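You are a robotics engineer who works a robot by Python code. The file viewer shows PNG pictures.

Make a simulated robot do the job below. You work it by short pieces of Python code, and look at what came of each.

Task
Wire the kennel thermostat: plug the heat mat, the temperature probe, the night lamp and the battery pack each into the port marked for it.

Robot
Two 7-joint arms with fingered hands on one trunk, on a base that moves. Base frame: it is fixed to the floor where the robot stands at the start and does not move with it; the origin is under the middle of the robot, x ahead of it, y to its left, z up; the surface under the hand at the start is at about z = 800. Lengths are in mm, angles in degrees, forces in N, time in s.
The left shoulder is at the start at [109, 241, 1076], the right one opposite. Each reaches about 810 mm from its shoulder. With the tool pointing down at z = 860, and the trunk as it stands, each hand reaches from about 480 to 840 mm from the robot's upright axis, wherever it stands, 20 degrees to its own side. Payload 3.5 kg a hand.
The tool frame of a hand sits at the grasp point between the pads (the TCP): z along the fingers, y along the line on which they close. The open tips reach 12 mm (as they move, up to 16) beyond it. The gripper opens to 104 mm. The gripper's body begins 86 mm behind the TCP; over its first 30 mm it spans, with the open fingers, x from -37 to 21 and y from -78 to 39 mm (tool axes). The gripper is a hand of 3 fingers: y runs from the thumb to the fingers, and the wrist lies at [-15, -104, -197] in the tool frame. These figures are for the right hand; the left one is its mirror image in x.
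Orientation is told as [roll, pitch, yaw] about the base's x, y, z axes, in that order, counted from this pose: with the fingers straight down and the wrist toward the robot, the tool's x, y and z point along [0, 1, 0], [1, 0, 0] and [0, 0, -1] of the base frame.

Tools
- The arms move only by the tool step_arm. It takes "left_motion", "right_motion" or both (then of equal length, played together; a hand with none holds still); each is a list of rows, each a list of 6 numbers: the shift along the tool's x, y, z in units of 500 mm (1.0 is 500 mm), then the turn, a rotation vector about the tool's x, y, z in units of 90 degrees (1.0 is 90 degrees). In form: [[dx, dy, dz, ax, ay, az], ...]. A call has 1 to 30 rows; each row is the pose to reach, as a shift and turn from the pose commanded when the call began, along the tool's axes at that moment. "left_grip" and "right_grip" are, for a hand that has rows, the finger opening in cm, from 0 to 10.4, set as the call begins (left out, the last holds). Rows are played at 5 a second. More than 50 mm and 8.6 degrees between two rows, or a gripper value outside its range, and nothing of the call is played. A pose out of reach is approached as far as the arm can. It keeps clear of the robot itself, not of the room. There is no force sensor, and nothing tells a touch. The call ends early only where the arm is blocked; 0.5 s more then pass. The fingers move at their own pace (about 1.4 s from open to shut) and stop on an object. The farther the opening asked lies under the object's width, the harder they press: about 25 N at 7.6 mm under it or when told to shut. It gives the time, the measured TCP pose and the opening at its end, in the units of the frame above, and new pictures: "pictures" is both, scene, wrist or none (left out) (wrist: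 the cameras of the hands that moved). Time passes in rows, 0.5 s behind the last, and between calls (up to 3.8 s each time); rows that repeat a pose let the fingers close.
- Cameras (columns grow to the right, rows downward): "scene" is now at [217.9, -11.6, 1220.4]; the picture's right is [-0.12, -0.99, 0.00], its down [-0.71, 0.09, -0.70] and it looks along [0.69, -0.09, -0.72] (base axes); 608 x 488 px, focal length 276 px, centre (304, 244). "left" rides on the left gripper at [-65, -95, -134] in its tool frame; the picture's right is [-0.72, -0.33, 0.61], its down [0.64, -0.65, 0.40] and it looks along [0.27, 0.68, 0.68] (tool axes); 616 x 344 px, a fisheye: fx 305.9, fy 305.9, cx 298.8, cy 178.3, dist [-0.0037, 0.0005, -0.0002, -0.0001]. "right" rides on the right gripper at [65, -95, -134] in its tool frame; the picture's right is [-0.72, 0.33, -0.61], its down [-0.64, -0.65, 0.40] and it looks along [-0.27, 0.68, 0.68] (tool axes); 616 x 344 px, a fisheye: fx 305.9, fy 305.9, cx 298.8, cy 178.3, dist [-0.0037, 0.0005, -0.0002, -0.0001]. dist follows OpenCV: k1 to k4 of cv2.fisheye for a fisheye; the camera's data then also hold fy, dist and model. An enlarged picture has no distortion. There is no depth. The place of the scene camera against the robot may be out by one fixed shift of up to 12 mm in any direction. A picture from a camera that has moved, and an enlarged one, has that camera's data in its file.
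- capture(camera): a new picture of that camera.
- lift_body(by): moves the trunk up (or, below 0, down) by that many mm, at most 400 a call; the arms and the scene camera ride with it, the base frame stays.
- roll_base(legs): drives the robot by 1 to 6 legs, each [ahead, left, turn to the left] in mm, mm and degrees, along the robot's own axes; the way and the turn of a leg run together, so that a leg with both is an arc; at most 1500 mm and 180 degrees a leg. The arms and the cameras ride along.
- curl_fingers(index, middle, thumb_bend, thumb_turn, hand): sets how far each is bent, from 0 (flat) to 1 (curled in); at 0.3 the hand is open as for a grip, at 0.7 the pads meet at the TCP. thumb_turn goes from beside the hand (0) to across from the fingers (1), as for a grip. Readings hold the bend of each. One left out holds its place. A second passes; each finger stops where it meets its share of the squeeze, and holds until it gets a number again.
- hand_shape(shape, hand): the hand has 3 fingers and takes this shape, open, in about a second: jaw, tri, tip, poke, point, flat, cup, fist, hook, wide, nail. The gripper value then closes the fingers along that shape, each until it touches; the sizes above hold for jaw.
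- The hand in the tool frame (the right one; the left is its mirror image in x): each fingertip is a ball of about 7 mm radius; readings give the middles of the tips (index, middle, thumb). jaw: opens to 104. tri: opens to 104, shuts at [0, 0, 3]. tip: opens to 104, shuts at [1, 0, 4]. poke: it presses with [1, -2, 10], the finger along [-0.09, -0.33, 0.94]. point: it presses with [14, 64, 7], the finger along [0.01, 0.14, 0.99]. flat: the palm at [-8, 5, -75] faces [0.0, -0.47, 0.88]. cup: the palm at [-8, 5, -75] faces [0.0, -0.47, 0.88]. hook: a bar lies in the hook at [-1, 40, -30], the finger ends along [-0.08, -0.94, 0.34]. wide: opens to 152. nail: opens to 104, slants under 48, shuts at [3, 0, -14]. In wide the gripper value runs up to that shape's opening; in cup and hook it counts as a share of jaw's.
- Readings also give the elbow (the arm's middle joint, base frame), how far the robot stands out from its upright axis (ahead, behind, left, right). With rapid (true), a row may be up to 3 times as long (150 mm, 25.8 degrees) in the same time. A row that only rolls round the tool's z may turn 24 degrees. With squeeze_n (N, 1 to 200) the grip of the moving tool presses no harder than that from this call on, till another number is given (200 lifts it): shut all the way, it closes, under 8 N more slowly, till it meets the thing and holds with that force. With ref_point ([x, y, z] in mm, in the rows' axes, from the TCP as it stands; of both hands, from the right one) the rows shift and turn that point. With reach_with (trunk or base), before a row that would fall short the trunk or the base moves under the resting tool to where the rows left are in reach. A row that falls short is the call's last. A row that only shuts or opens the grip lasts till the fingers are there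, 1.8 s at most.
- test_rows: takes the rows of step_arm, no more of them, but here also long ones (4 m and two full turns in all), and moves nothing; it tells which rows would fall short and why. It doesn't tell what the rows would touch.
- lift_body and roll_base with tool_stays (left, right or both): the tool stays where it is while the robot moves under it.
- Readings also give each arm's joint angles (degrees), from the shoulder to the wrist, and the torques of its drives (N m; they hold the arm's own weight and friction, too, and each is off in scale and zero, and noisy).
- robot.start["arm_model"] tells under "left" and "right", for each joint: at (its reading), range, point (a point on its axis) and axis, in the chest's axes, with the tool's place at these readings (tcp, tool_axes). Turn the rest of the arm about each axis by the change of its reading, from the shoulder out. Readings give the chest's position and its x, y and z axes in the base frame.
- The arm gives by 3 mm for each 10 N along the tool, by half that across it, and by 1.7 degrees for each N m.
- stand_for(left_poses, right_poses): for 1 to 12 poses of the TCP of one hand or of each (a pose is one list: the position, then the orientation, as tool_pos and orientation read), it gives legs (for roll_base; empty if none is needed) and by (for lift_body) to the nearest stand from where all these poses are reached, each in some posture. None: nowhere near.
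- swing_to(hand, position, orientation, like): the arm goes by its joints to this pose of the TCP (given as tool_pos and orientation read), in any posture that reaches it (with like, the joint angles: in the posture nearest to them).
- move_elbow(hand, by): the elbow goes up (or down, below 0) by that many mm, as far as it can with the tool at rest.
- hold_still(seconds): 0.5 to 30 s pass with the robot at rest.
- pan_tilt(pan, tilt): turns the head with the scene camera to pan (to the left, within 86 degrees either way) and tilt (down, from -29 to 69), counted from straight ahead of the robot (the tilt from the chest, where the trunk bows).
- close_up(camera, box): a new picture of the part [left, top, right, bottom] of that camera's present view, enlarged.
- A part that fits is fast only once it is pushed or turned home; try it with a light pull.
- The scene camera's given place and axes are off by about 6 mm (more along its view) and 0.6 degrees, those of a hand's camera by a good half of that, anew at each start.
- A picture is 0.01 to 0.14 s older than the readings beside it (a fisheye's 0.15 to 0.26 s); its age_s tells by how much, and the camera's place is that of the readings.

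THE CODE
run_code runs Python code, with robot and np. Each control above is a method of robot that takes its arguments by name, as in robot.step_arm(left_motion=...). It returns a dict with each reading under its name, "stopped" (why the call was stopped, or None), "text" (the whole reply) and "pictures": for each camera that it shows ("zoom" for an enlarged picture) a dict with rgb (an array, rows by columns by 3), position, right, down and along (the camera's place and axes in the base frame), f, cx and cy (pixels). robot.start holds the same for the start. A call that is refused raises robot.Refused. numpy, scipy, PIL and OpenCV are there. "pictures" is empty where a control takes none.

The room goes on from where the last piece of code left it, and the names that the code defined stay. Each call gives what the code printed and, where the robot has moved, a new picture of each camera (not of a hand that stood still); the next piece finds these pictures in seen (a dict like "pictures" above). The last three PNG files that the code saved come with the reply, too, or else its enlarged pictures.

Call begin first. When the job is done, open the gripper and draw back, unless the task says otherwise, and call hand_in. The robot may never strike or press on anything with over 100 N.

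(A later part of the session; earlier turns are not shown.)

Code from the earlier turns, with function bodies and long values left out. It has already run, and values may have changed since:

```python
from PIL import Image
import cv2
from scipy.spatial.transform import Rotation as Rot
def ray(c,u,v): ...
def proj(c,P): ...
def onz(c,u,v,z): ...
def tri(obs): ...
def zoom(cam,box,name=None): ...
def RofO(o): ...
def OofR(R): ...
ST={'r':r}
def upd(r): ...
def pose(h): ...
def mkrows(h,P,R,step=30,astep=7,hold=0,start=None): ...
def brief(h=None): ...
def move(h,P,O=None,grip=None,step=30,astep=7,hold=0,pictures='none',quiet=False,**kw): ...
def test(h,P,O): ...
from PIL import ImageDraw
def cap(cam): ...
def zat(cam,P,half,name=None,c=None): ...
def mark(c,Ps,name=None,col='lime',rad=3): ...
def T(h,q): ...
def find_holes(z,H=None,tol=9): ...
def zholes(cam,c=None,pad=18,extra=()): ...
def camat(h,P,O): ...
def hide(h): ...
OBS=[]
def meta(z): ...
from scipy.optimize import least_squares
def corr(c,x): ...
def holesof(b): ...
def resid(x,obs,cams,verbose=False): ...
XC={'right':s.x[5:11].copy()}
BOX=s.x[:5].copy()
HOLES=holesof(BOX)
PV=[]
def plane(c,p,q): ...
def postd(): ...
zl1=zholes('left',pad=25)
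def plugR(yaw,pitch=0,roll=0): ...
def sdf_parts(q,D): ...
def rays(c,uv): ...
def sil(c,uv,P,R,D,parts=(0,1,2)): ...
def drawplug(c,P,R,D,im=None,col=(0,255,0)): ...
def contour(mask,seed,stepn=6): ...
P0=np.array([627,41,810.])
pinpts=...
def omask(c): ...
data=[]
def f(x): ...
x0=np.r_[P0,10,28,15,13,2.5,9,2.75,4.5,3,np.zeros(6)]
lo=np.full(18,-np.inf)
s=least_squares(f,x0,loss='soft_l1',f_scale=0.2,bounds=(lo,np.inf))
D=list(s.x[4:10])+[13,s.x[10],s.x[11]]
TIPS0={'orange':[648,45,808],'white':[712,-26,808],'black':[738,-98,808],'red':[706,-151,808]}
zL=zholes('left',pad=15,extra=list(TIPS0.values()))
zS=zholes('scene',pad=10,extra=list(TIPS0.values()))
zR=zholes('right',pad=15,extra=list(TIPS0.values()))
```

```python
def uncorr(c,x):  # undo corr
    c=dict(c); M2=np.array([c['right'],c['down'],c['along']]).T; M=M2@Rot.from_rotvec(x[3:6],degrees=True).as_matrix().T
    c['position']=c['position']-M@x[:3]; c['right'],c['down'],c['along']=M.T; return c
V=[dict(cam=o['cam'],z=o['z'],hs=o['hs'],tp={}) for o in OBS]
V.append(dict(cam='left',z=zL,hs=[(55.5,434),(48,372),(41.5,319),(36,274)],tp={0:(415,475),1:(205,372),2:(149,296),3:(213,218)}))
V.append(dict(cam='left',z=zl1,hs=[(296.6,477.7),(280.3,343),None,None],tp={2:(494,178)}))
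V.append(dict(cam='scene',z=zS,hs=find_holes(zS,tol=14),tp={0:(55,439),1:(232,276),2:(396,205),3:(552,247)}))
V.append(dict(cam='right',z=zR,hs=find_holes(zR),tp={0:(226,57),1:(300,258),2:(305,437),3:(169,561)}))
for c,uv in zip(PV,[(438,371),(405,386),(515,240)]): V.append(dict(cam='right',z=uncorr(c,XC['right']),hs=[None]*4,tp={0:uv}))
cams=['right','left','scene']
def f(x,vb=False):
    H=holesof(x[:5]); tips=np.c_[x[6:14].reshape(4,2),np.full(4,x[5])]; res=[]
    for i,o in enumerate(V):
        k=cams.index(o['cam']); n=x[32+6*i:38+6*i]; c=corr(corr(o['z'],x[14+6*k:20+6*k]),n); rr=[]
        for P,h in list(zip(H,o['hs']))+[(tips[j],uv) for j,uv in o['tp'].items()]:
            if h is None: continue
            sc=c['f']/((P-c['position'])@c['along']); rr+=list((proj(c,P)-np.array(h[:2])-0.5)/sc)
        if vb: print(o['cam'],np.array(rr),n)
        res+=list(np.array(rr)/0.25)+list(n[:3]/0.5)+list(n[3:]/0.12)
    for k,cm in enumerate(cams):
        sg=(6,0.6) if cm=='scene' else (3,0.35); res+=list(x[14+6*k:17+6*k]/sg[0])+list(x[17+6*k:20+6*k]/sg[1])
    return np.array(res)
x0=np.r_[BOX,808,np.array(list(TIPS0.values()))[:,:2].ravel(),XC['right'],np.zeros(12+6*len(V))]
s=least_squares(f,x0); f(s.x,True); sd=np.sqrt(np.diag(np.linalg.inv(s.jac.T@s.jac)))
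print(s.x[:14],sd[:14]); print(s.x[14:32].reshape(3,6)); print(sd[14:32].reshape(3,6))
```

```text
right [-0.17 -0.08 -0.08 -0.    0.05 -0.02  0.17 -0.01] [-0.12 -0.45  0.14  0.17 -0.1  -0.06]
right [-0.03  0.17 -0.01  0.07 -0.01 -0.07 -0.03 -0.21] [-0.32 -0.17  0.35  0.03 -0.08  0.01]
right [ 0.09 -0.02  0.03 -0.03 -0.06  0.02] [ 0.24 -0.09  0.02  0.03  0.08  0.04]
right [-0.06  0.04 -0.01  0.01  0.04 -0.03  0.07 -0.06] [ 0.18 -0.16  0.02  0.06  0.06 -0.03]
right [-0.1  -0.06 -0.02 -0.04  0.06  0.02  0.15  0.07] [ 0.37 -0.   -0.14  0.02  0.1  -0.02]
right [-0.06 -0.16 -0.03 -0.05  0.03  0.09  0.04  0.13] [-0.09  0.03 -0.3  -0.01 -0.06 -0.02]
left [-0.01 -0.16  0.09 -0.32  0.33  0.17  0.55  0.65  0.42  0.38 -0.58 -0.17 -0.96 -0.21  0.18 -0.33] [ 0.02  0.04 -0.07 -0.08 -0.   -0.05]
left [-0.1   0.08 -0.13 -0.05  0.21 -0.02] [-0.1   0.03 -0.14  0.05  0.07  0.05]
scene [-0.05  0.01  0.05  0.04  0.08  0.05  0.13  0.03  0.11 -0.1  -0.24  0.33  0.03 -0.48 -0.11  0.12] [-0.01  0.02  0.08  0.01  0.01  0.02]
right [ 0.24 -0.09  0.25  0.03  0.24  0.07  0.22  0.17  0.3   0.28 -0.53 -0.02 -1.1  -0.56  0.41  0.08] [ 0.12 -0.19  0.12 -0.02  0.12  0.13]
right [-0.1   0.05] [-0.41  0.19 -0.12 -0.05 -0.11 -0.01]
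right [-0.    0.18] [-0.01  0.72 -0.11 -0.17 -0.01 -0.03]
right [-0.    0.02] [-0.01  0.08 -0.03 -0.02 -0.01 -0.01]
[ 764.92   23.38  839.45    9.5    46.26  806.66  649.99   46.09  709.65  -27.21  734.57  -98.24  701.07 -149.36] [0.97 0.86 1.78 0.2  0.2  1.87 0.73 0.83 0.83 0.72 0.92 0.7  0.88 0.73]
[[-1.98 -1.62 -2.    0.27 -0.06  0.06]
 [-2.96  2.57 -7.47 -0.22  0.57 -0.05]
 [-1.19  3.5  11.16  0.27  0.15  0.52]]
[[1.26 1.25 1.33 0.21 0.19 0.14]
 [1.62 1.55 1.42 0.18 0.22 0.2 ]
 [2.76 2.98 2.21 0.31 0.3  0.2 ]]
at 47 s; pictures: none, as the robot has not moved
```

```python
BOX=s.x[:5].copy(); HOLES=holesof(BOX)
for k,cm in enumerate(cams): XC[cm]=s.x[14+6*k:20+6*k].copy()
TIPS=np.c_[s.x[6:14].reshape(4,2),np.full(4,s.x[5])]
D=[27.5,13.1,14.1,2.3,10.3,2.7,13.3,4.4,2.8]
def cz(cam,P,half,name=None):
    c=corr(cap(cam),XC[cam]); z=corr(zat(cam,P,half,c=c),XC[cam])
    if name: Image.fromarray(z['rgb']).save(name)
    return z
def tile(ims,name,n=None,size=None):
    ims=[np.array(Image.fromarray(np.array(i)).resize((size,int(size*np.array(i).shape[0]/np.array(i).shape[1])),Image.LANCZOS)) if size else np.array(i) for i in ims]
    h=max(i.shape[0] for i in ims); w=max(i.shape[1] for i in ims); n=n or len(ims); m=(len(ims)+n-1)//n
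    out=np.zeros((h*m,w*n,3),np.uint8)
    for k,i in enumerate(ims): out[k//n*h:k//n*h+i.shape[0],k%n*w:k%n*w+i.shape[1]]=i
    Image.fromarray(out).save(name)
r=move('right',[700,-20,900],[-15,0,99.5]); r=move('right',[700,0,860],[-15,0,99.5],hold=1)
for i,sh in enumerate(['jaw','tip']):
    r=upd(robot.hand_shape(shape=sh,hand='right'))
    r=move('right',[700,0,860],[-15,0,99.5],grip=13,hold=8,quiet=True); print(sh,r['right_grip_width'],r['right_fingertips'],r['right_bend'])
    tips=[T('right',q) for q in r['right_fingertips']]
    tile([mark(cz(cm,T('right',[0,0,-15]),hf),tips) for cm,hf in (('left',70),('scene',40),('right',70))],'ab'[i]+'.png',size=500)
```

```text
right [699.5, -16.7, 900.2] [-14.6, 0.2, 99.7] w 36.2 elb [526.4, -340.0, 1014.3] q [84.0, 49.3, -58.6, 105.2, 94.4, -71.4, -44.0] stop None
right [703.2, -1.0, 860.6] [-15.2, -0.2, 99.7] w 36.2 elb [529.0, -336.8, 996.4] q [79.5, 47.3, -60.6, 104.6, 89.4, -66.5, -44.8] stop None
jaw 14.1 [[6.1, 11.7, 3.5], [-11.3, 12.9, 2.7], [0.9, -13.1, 2.4]] [0.66, 0.66, 0.65, 1.0]
tip 11.5 [[-0.4, 12.7, 4.7], [-8.3, -4.2, -47.2], [0.4, -13.4, 3.4]] [0.64, 0.93, 0.65, 1.0]
at 55 s; pictures: scene, right, a.png, b.png
```

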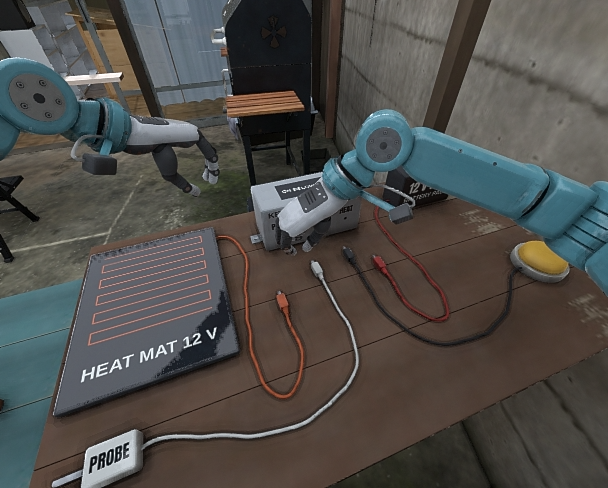

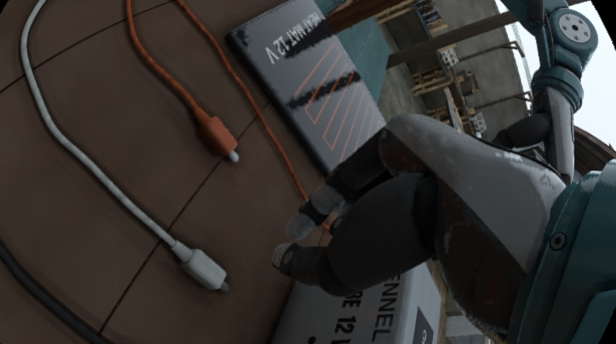

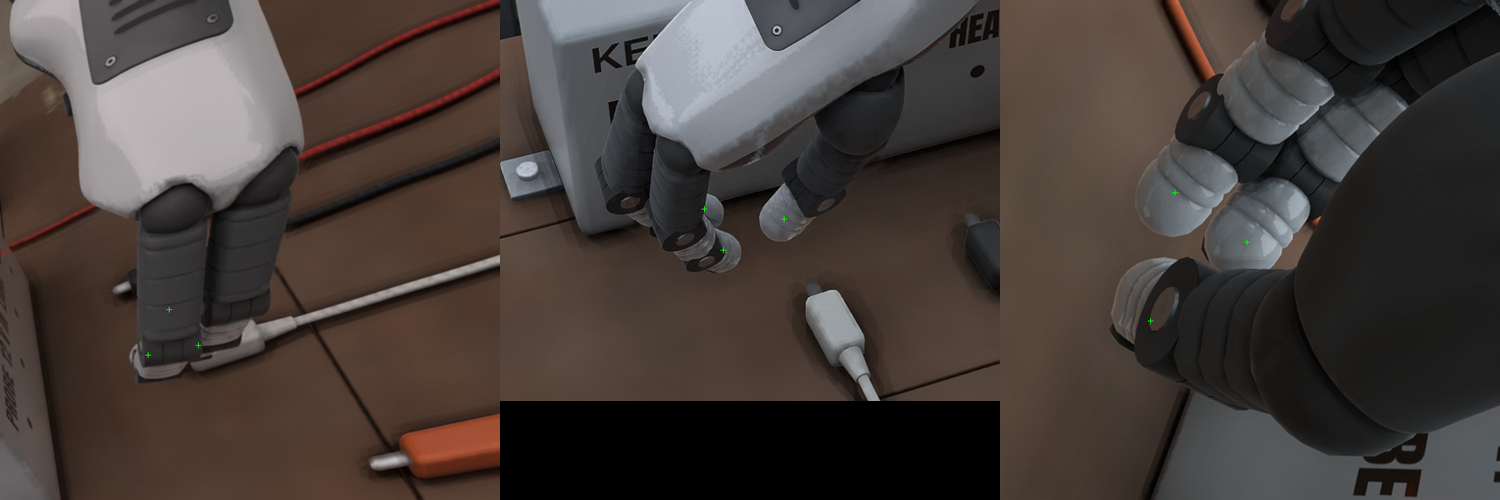

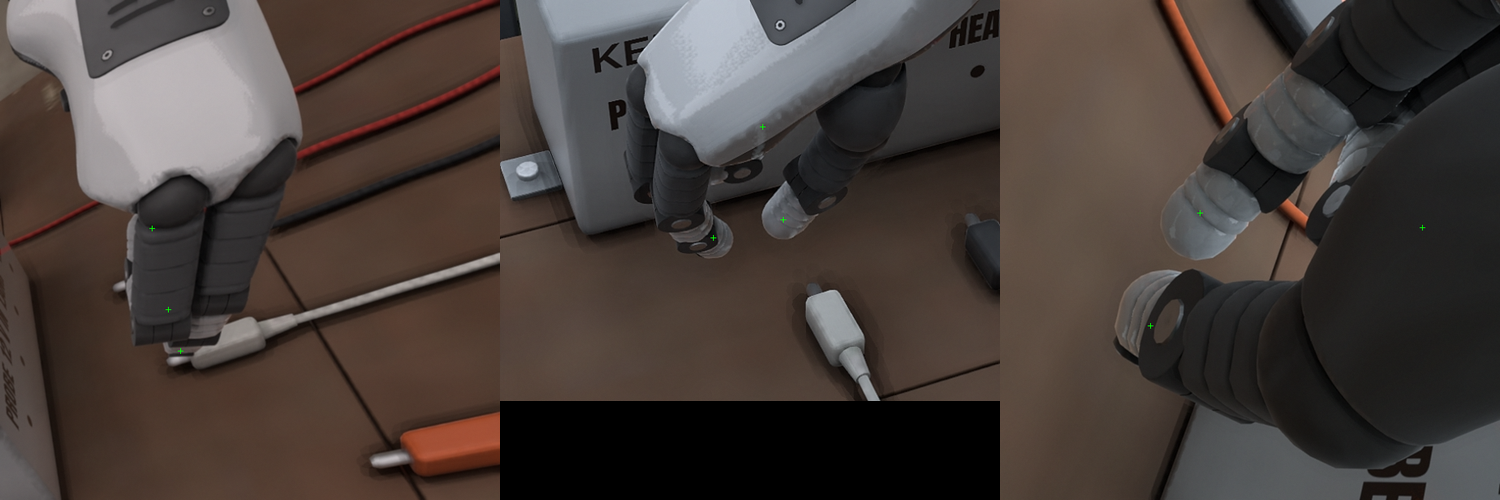

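```python
CMD={}
def sync(h): CMD[h]=pose(h)
def go(P=None,O=None,dP=None,h='right',grip=None,step=25,astep=6,hold=1,blend=0.0,quiet=False,**kw):
    p0,Rc=CMD[h]
    P=(p0 if P is None else np.array(P,float))+(0 if dP is None else np.array(dP,float))
    R=Rc if O is None else (RofO(O) if np.shape(O)==(3,) else O)
    rows=mkrows(h,P,R,step,astep,hold,start=CMD[h]); assert len(rows)<=30,len(rows)
    a={h+'_motion':rows}
    if grip is not None: a[h+'_grip']=grip/10
    r=upd(robot.step_arm(**a,**kw)); pm,Rm=pose(h)
    e=pm-P; er=Rot.from_matrix(Rm@R.T).as_rotvec(degrees=True)
    if r['stopped'] or np.linalg.norm(e)>12: print('!! STOP/SHORT',r['stopped'],e,r['text'][:300]); sync(h)
    else: CMD[h]=(P+blend*e,Rot.from_rotvec(blend*er,degrees=True).as_matrix()@R)
    if not quiet: print(h,'cmd',P,'err',e,er,'w',r[h+'_grip_width'],'elb',r[h+'_elbow'],'t',r['time_s'])
    return r
TILT=25; PIN=np.array([0,0,4.])
def tcp_for(pinch,yaw,tilt=TILT):
    O=[-tilt,0,yaw+90]; return np.array(pinch,float)-RofO(O)@PIN,O
def U(yaw): return np.array([np.cos(np.radians(yaw)),np.sin(np.radians(yaw)),0])
sync('right')
PC=np.array([629,42.3,807.]); PY=10.3
P,O=tcp_for(PC-2*U(PY)+[0,0,1],PY)
go(P+[20,-10,55],O,grip=30,blend=0.4)
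go(P+[0,0,40],O,blend=0.4)
go(P+[0,0,22],O,blend=0.3,hold=3)
print(ST['r']['right_fingertips'])
def tipsW(h='right'): return [T(h,q) for q in ST['r'][h+'_fingertips']]
def look(Pc,name='a.png',hs=(50,28,55),plug=None,marks=()):
    Z={}; ims=[]
    for cm,hf in zip(('left','scene','right'),hs):
        z=cz(cm,Pc,hf); Z[cm]=z; zz=dict(z)
        if plug is not None: zz['rgb']=drawplug(z,plug[0],plug[1],D)
        ims.append(mark(zz,marks))
    for im,nm in zip(ims,('a.png','b.png','c.png')): im.save(nm)
    return Z
Z=look(PC+[0,0,8],plug=(PC,plugR(PY)),marks=tipsW())
```

```text
right cmd [645.37  31.64 866.63] err [-1.47  0.16 -1.23] [ 0.12 -0.08  0.1 ] w 28.7 elb [518.3, -344.1, 989.2] t 56.7
right cmd [625.37  41.64 851.63] err [-1.17  0.36 -0.83] [ 0.13 -0.18  0.1 ] w 28.7 elb [515.6, -343.9, 980.3] t 57.5
right cmd [625.37  41.64 833.63] err [-0.17 -0.04 -0.63] [-0.43  0.12  0.2 ] w 28.7 elb [513.9, -341.5, 970.4] t 58.4
[[0.8, 21.5, 3.8], [-8.3, -4.2, -47.2], [0.6, -22.2, 3.1]]
at 58 s; pictures: scene, right, a.png, b.png, c.png
```

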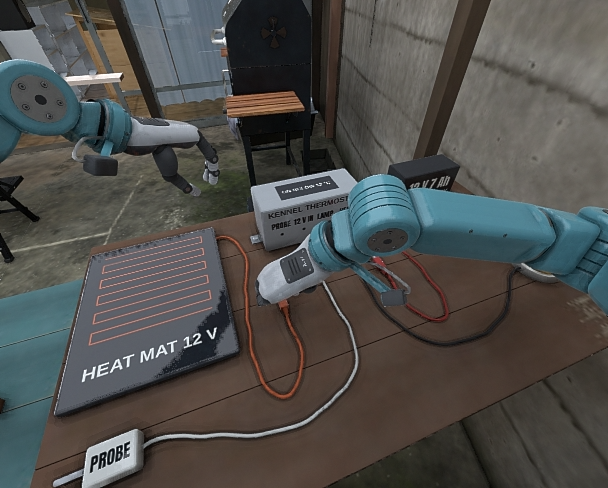

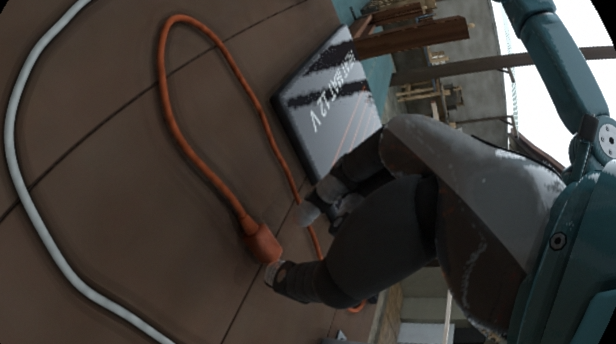

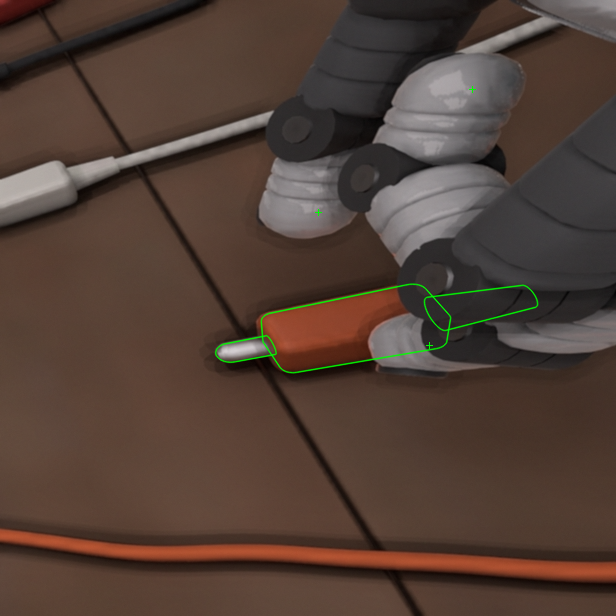

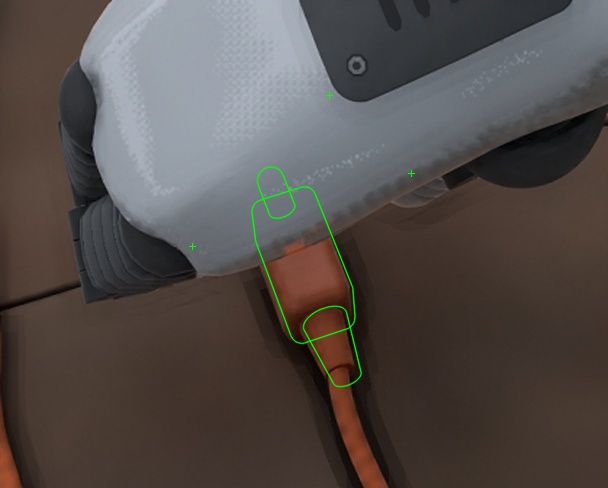

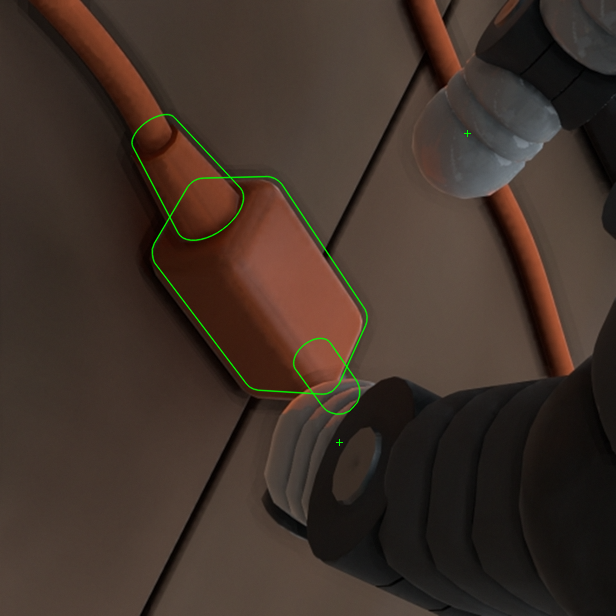

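```python
P,O=tcp_for(PC-3*U(PY)+[0,0,1],PY)
go(P+[0,0,8],O,step=8)
go(P,O,step=4,hold=2)
print(ST['r']['right_fingertips'],np.array(tipsW()))
Z=look(PC+[0,0,3],plug=(PC,plugR(PY)),marks=tipsW())
```

```text
right cmd [624.39  41.46 819.63] err [-0.69 -1.26  1.07] [-0.43  0.12  0.2 ] w 28.7 elb [510.6, -342.9, 964.0] t 59.2
right cmd [624.39  41.46 811.63] err [-0.49 -1.06  1.67] [-0.39 -0.07  0.1 ] w 28.7 elb [509.6, -341.8, 961.5] t 60.0
[[0.8, 21.5, 3.8], [-8.3, -4.2, -47.2], [0.6, -22.2, 3.1]] [[620.89  61.68 809.37]
 [612.38  34.34 859.61]
 [628.67  18.68 810.39]]
at 60 s; pictures: scene, right, a.png, b.png, c.png
```

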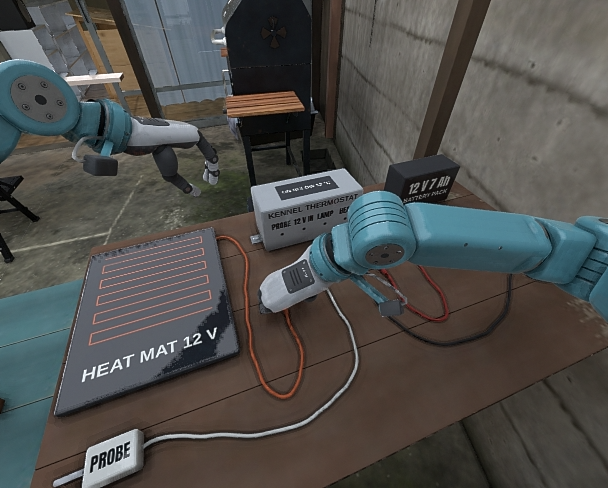

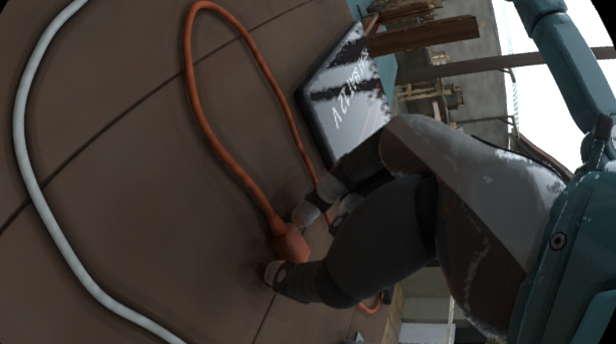

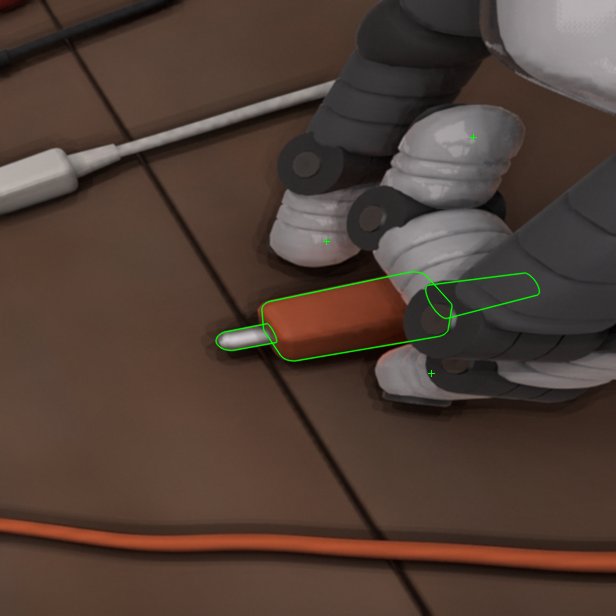

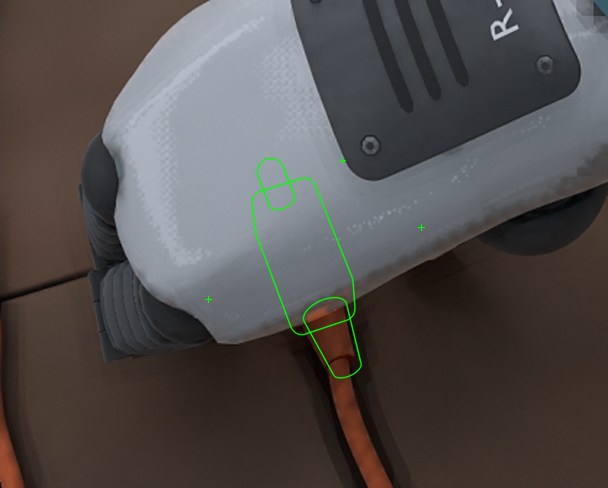

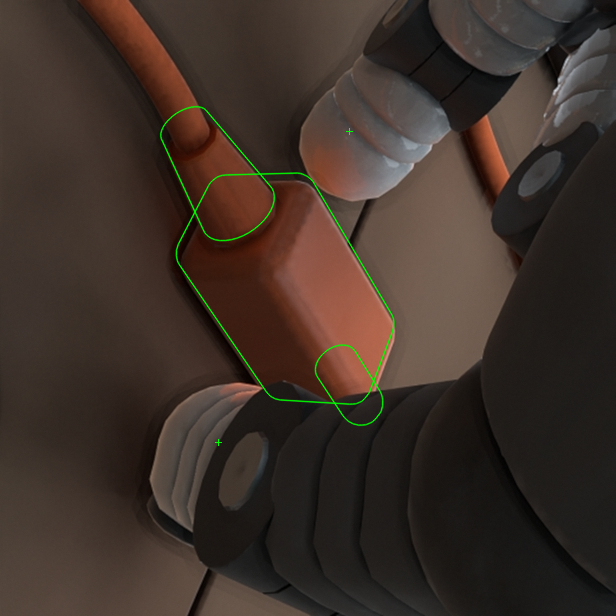

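```python
go(dP=[0,0.8,0.7],grip=20,hold=2)
r=go(grip=0,hold=6); print(r['right_fingertips'],r['right_bend'])
Z=look(PC+[0,0,3],plug=(PC,plugR(PY)),marks=tipsW())
```

```text
right cmd [624.39  42.26 812.33] err [0.61 0.94 1.07] [-0.39 -0.07  0.1 ] w 18.0 elb [510.5, -343.4, 958.8] t 61.1
right cmd [624.39  42.26 812.33] err [0.51 0.84 1.17] [-0.39 -0.07  0.2 ] w 6.2 elb [509.8, -338.2, 960.1] t 63.2
[[0.8, 10.7, 4.7], [-8.0, -2.1, -58.3], [0.2, -11.6, 3.0]] [0.66, 1.0, 0.67, 1.0]
at 63 s; pictures: scene, right, a.png, b.png, c.png
```

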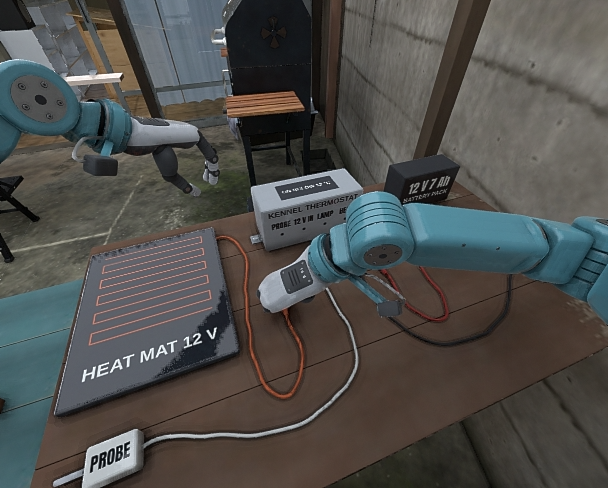

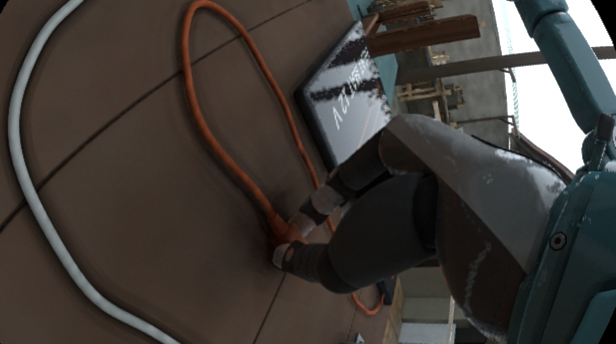

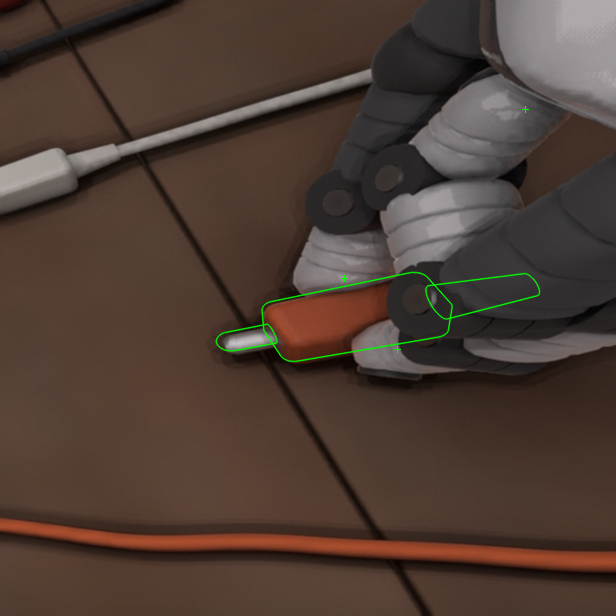

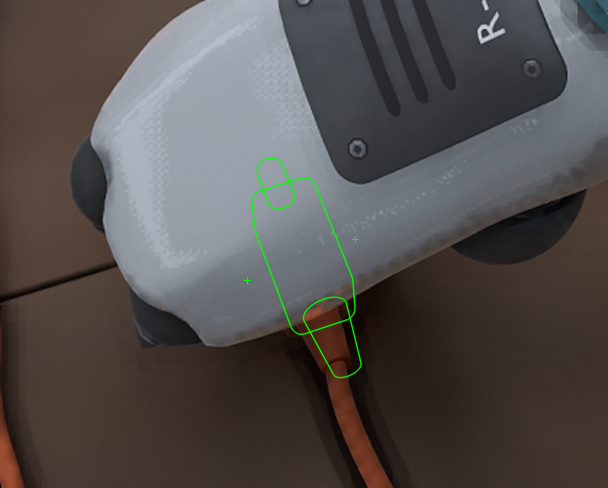

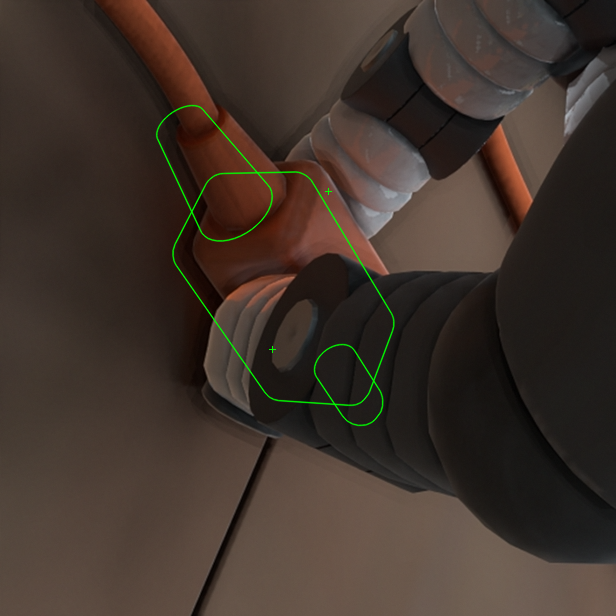

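```python
def inhand(Pp,Rp):
    p,R=CMD['right']; return R.T@(Pp-p),R.T@Rp
def held():
    p,R=CMD['right']; return p+R@IH[0],R@IH[1]
IH=inhand(PC,plugR(PY))
go(dP=[0,0,12],step=4)
go(dP=[0,0,25],step=8,hold=2)
print(ST['r']['right_fingertips'])
Z=look(held()[0],plug=held(),marks=tipsW())
```

```text
right cmd [624.39  42.26 824.33] err [ 0.41 -0.16  1.27] [-0.39 -0.07  0.2 ] w 6.2 elb [512.3, -342.4, 966.1] t 64.3
right cmd [624.39  42.26 849.33] err [0.21 0.54 0.57] [-0.43  0.12  0.2 ] w 6.2 elb [516.3, -339.2, 976.4] t 65.6
[[0.8, 10.7, 4.7], [-8.1, -1.6, -58.6], [0.2, -11.6, 3.0]]
at 66 s; pictures: scene, right, a.png, b.png, c.png
```

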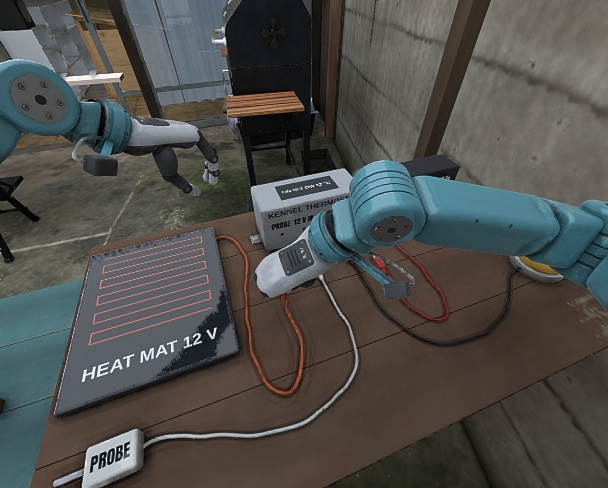

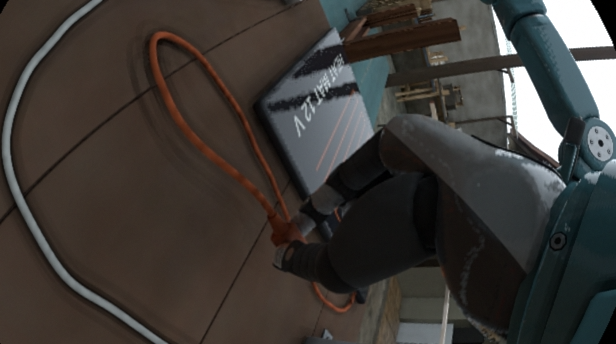

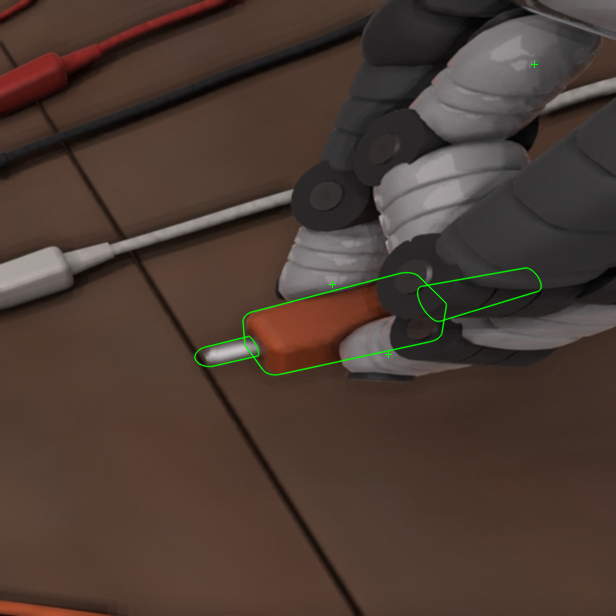

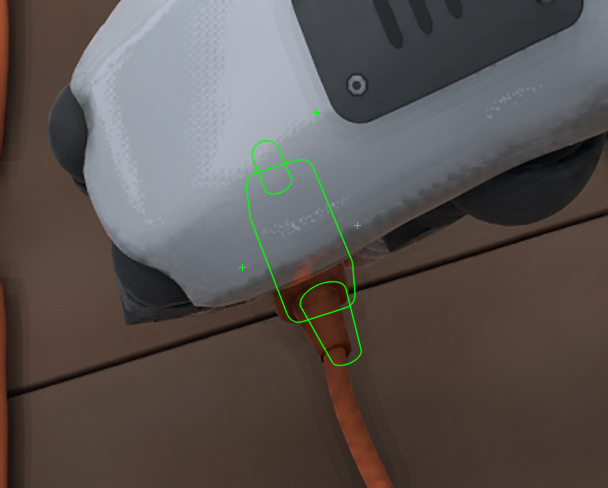

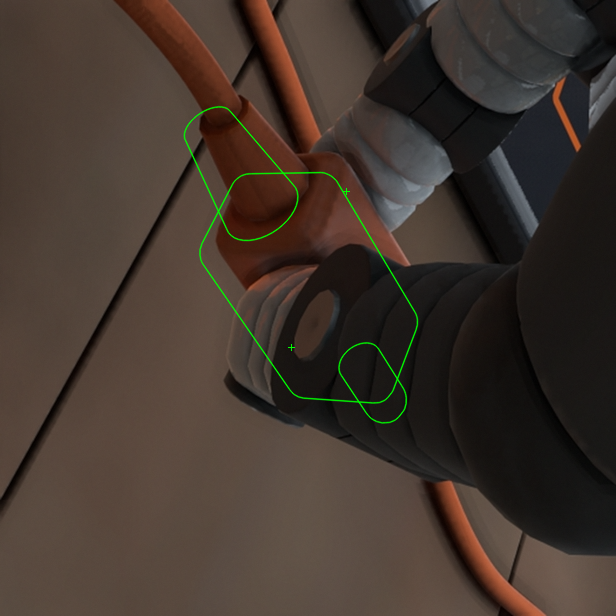

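```python
BY=BOX[3]; UB=U(BY); VB=U(BY+90)
def goplug(Pp,Rp=None,**kw):
    Rp=held()[1] if Rp is None else Rp
    R=Rp@IH[1].T; return go(np.array(Pp)-R@IH[0],R,**kw)
goplug([640,35,900],step=12)
goplug([690,-50,910],plugR(BY),step=15,hold=2)
```

```text
right cmd [635.39  34.96 905.33] err [-1.79  2.34  2.47] [-0.43  0.12  0.1 ] w 6.1 elb [527.2, -338.9, 1008.3] t 67.2
right cmd [685.39 -49.97 915.33] err [1.91 0.07 0.07] [-0.31  0.05  0.1 ] w 6.2 elb [492.7, -386.6, 1021.3] t 69.3
at 69 s; pictures: scene, right
```

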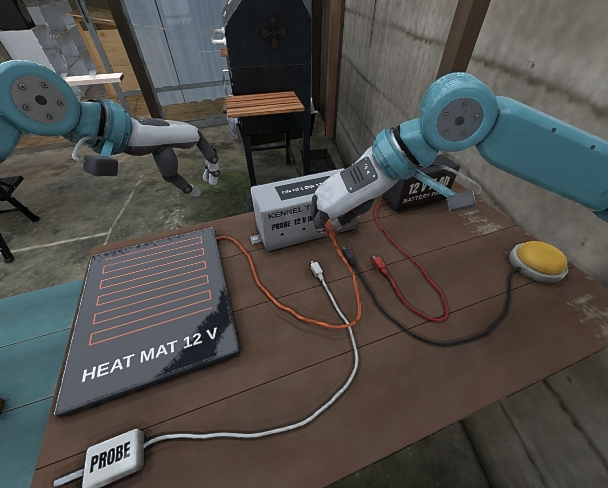

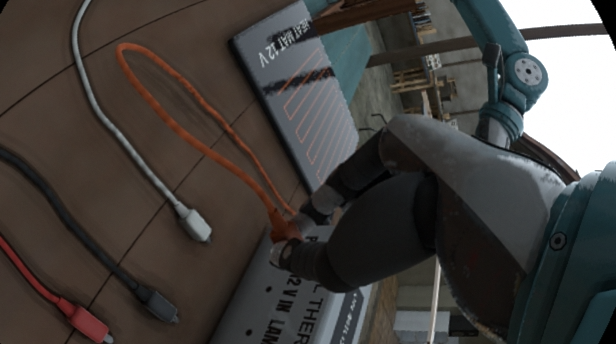

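```python
PL=D[0]/2+D[4]
Hh=HOLES[3]
goplug(Hh-UB*(PL+35)+[0,-5,60],step=15)
goplug(Hh-UB*(PL+25),step=10,hold=3,blend=0.3)
Z=look(Hh-UB*30,plug=held(),marks=HOLES,hs=(45,32,70))
```

```text
right cmd [ 724.97 -128.23  904.78] err [ 1.63  0.53 -1.78] [-0.31  0.05  0.1 ] w 6.2 elb [461.9, -411.8, 1025.1] t 71.4
right cmd [ 734.83 -121.58  844.78] err [-0.03  1.68  1.02] [-0.31  0.05  0.1 ] w 5.7 elb [461.8, -408.5, 1009.3] t 73.5
at 74 s; pictures: scene, right, a.png, b.png, c.png
```

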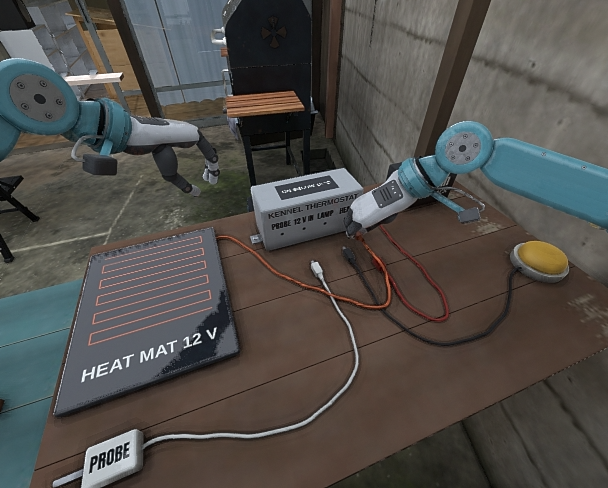

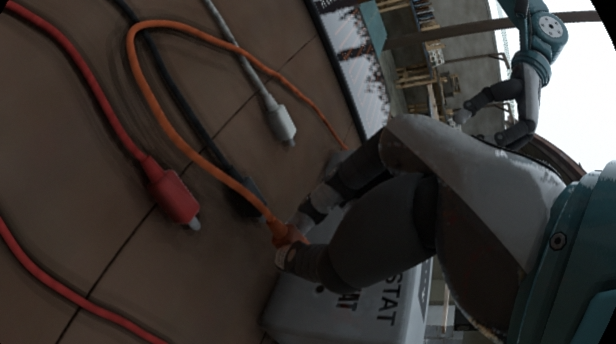

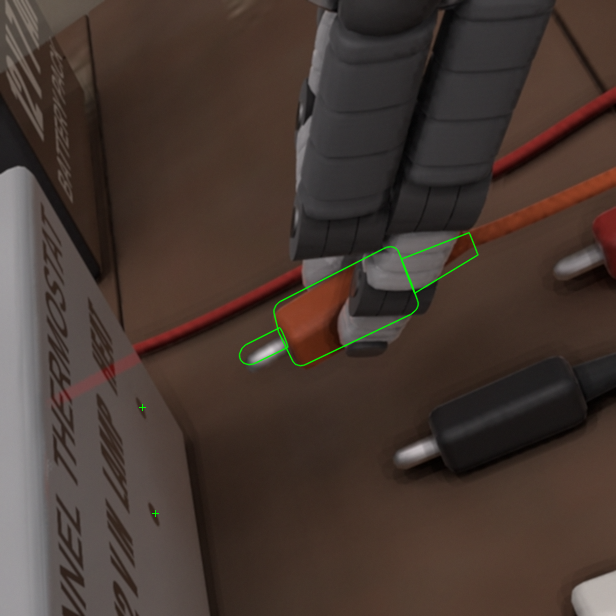

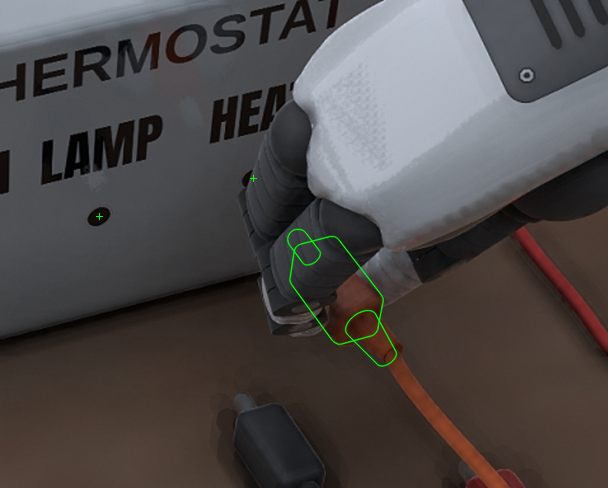

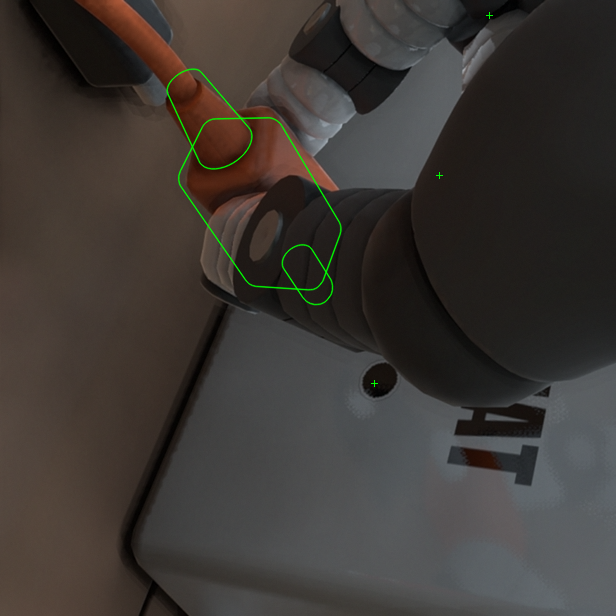

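```python
from scipy.ndimage import map_coordinates
def refine(z,pts,rng=3.5):
    f=cv2.GaussianBlur(cv2.cvtColor(z['rgb'],cv2.COLOR_RGB2LAB).astype(np.float32),(0,0),1.0)
    gx=cv2.Sobel(f,cv2.CV_32F,1,0); gy=cv2.Sobel(f,cv2.CV_32F,0,1)
    J=[cv2.GaussianBlur((a*b).sum(-1),(0,0),2.5) for a,b in((gx,gx),(gx,gy),(gy,gy))]; mag=np.sqrt((gx**2+gy**2).sum(-1)); out=[]
    for u,v in pts:
        i,j=int(round(v)),int(round(u)); w,E=np.linalg.eigh([[J[0][i,j],J[1][i,j]],[J[1][i,j],J[2][i,j]]]); n=E[:,1]
        t=np.arange(-rng,rng+.01,0.25); m=map_coordinates(mag,[v+t*n[1],u+t*n[0]],order=2); k=m.argmax()
        out.append((u+t[k]*n[0]+0.5,v+t[k]*n[1]+0.5))
    return np.array(out)
def crop(z,box,k=3,name=None,grid=20,im=None):
    im=Image.fromarray(np.array(z['rgb'] if im is None else im)).crop(box).resize(((box[2]-box[0])*k,(box[3]-box[1])*k),Image.BICUBIC)
    d=ImageDraw.Draw(im)
    if grid:
      for x in range((box[0]//grid+1)*grid,box[2],grid):
        d.text(((x+.5-box[0])*k-8,0),str(x),fill='yellow')
        for y in range((box[1]//grid+1)*grid,box[3],grid): X,Y=(x+.5-box[0])*k,(y+.5-box[1])*k; d.line([X-1,Y,X+1,Y],fill='cyan'); d.line([X,Y-1,X,Y+1],fill='cyan')
      for y in range((box[1]//grid+1)*grid,box[3],grid): d.text((0,(y+.5-box[1])*k-5),str(y),fill='yellow')
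    if name: im.save(name)
    return im
def bright(z,g=0.65): return (255*(z['rgb']/255.)**g).astype(np.uint8)
crop(Z['left'],(120,220,490,540),3,'a.png',im=bright(Z['left']))
crop(Z['right'],(140,40,420,420),3,'b.png',im=bright(Z['right']))
crop(Z['scene'],(290,240,450,400),4,'c.png',im=bright(Z['scene']))
for k in Z: print(k,find_holes(Z[k],tol=5))
```

```text
left [None, None, (np.float64(153.3673469387755), np.float64(513.8775510204082), np.float64(5.272372452757512)), (np.float64(140.5737704918033), np.float64(407.9672131147541), np.float64(5.504402625967635))]
scene [None, None, (np.float64(98.44585987261146), np.float64(216.14649681528664), np.float64(6.569136662541453)), None]
right [None, None, None, None]
at 74 s; pictures: a.png, b.png, c.png
```

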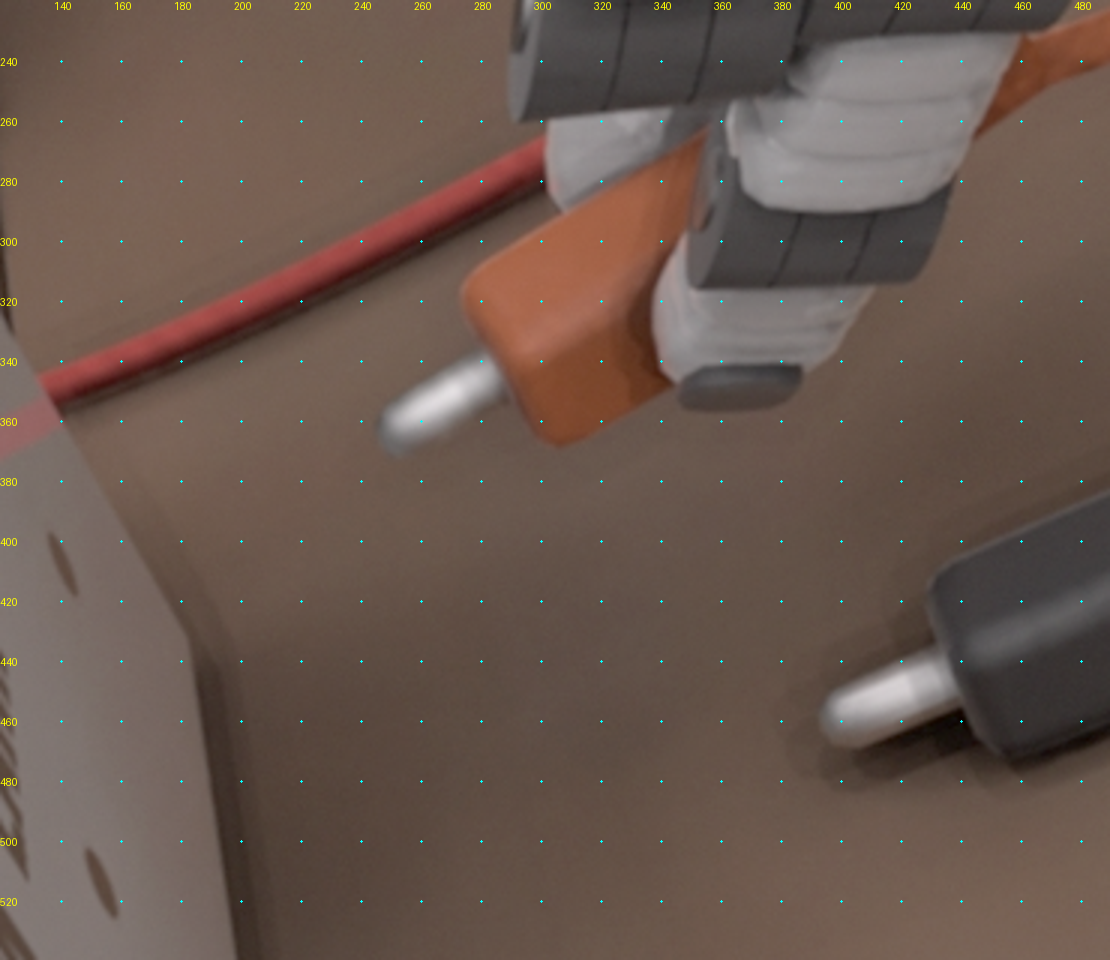

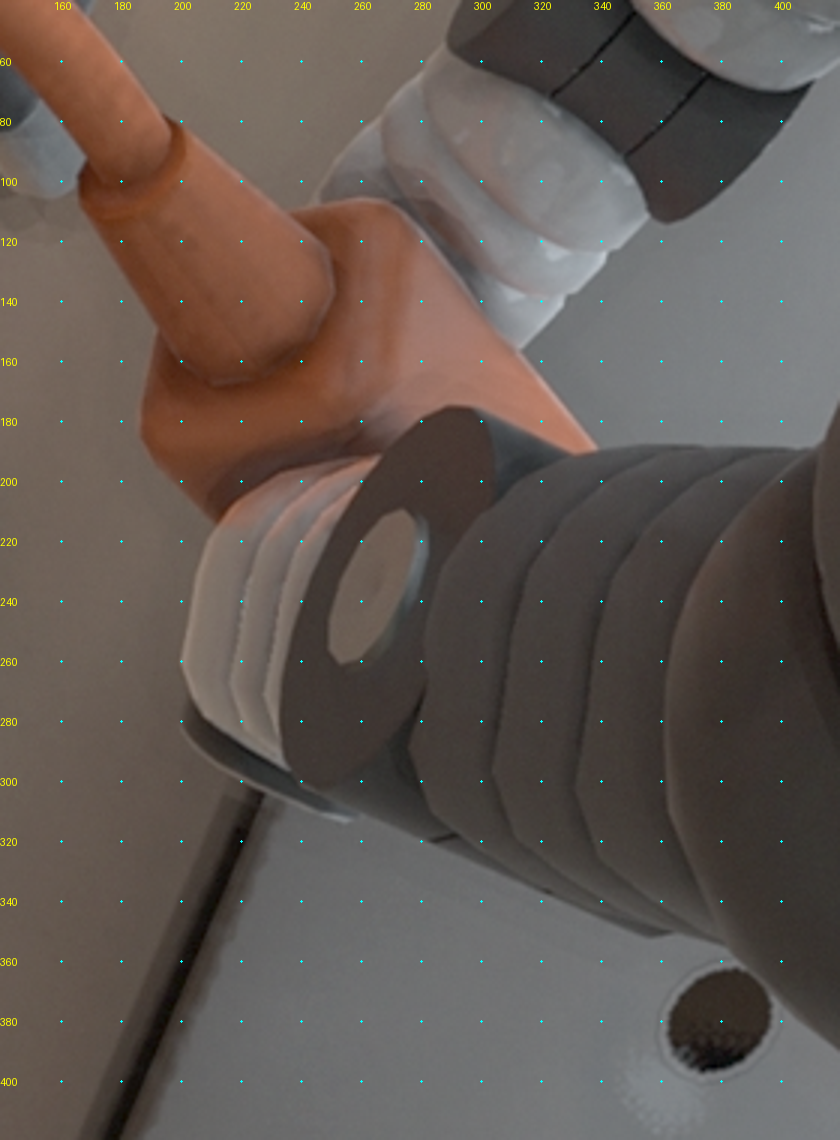

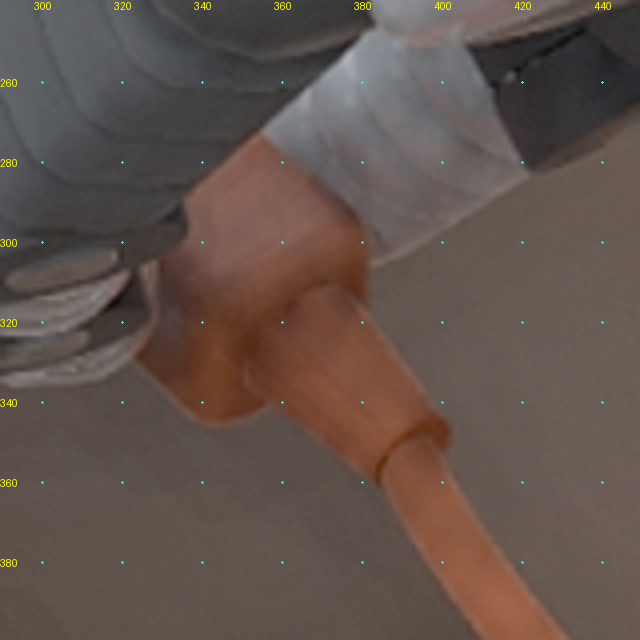

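```python
def fitplug(obs,P0_,R0_,Dd=None,vb=True,prior=(5,8),freeD=False):
    Dd=np.array(D if Dd is None else Dd,float)
    for o in obs:
        for k in ('body','pin','boot'): o['r'+k]=refine(o['z'],o[k]) if o.get(k) else None
    nv=len(obs)
    def unpack(x): return P0_+x[:3],Rot.from_rotvec(x[3:6],degrees=True).as_matrix()@R0_,Dd+(x[6+6*nv:] if freeD else 0)
    def f(x,v=False):
        P,R,DD=unpack(x); res=[x[:3]/prior[0],x[3:6]/prior[1]]
        for i,o in enumerate(obs):
            n=x[6+6*i:12+6*i]; c=corr(o['z'],n); res+=[n[:3]/0.7,n[3:]/0.15]
            for j,k in enumerate(('body','pin','boot')):
                if o['r'+k] is not None:
                    e=sil(c,o['r'+k],P,R,DD,(j,)); res.append(e/0.2)
                    if v: print(' ',i,k,e)
            for j,uv in o.get('holes',{}).items():
                sc=c['f']/((HOLES[j]-c['position'])@c['along']); e=(proj(c,HOLES[j])-np.array(uv[:2])-0.5)/sc; res.append(e/0.12)
                if v: print(' ',i,'hole',j,e)
        if freeD: res.append(x[6+6*nv:]/0.3)
        return np.concatenate(res)
    s=least_squares(f,np.zeros(6+6*nv+(9 if freeD else 0)),loss='soft_l1',f_scale=1.5); P,R,DD=unpack(s.x)
    if vb: f(s.x,True)
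    C=np.linalg.inv(s.jac.T@s.jac); print('sd',np.sqrt(np.diag(C))[:6]); 
    if freeD: print('D',DD)
    cs=[corr(o['z'],s.x[6+6*i:12+6*i]) for i,o in enumerate(obs)]
    return P,R,DD,cs
def rel(P,R,j,Dd=None):
    Dd=D if Dd is None else Dd
    tip=P+R[:,0]*(Dd[0]/2+Dd[4]); e=tip-HOLES[j]; a=R[:,0]
    print('tip vs hole: along %.2f left %.2f up %.2f | yaw err %.1f pitch up %.1f roll %.1f'%(e@UB,e@VB,e[2],np.degrees(np.arctan2(a@VB,a@UB)),np.degrees(np.arcsin(a[2])),np.degrees(np.arcsin(R[2,1]))))
    return e
def showfit(cs,P,R,DD,name='a.png'):
    ims=[]
    for c in cs:
        u,v=proj(c,P); u=int(np.clip(u,190,c['rgb'].shape[1]-190)); v=int(np.clip(v,190,c['rgb'].shape[0]-190))
        cc=dict(c); cc['rgb']=drawplug(c,P,R,DD,im=bright(c,0.75)); ims.append(np.array(mark(cc,HOLES,col='cyan'))[v-190:v+190,u-190:u+190])
    tile(ims,name,size=520)
obs=[dict(z=Z['left'],body=[(353,264),(335,274),(320,283),(300,295),(283,306),(275,314),(274,322),(279,332),(299,363),(306,368),(316,365),(328,357),(340,350)],pin=[(275,340),(262,347),(251,354),(245,362),(248,369),(256,370),(270,362),(284,355)],boot=[(455,256),(448,262)],holes={3:(140.5,408),2:(153.4,513.9)}),
dict(z=Z['right'],boot=[(203,83),(215,93),(230,106),(168,108),(178,125),(189,143)],body=[(245,107),(258,105),(270,107),(280,118),(295,135),(312,156),(325,173),(335,186),(189,162),(186,178),(188,191),(197,201),(208,211)],holes={3:(379,379.3)}),
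dict(z=Z['scene'],body=[(360,276),(372,287),(380,297),(381,308),(327,332),(335,340),(343,346),(352,344)],boot=[(365,344),(380,357),(386,323),(398,339)],holes={2:(98.4,216.1)})]
P,R,DD,cs=fitplug(obs,*held(),freeD=True); rel(P,R,3,DD); showfit(cs,P,R,DD); print(P-held()[0])
```

```text
0 body [-0.11 -0.03  0.73 -0.06 -0.09  0.01  0.26 -0.45  0.2   0.08  0.08  0.09  0.02]
  0 pin [-0.03  0.05 -0.04 -0.15 -0.04 -0.11 -0.18  0.09]
  0 boot [-0.12 -0.98]
  0 hole 3 [-0.07 -0.12]
  0 hole 2 [0.01 0.02]
  1 body [ 0.01  0.22 -0.07  0.06 -0.08  0.18 -0.07 -0.09 -0.02 -0.01 -0.08  0.02  0.01]
  1 boot [-0.08  0.14  0.08  0.09  0.1   0.14]
  1 hole 3 [-0.08 -0.  ]
  2 body [-0.36  0.02  0.1   0.09 -0.01 -0.13 -0.03 -0.29]
  2 boot [-0.06  0.25  0.03 -0.27]
  2 hole 2 [-0.07  0.01]
sd [0.15 0.16 0.17 1.6  0.5  0.31]
D [27.42 13.23 13.79  2.29  9.27  1.51 13.29  4.45  2.75]
tip vs hole: along -27.05 left 5.23 up 0.46 | yaw err 9.0 pitch up -0.2 roll -10.6
[-0.95  1.01  0.23]
at 74 s; pictures: a.png
```

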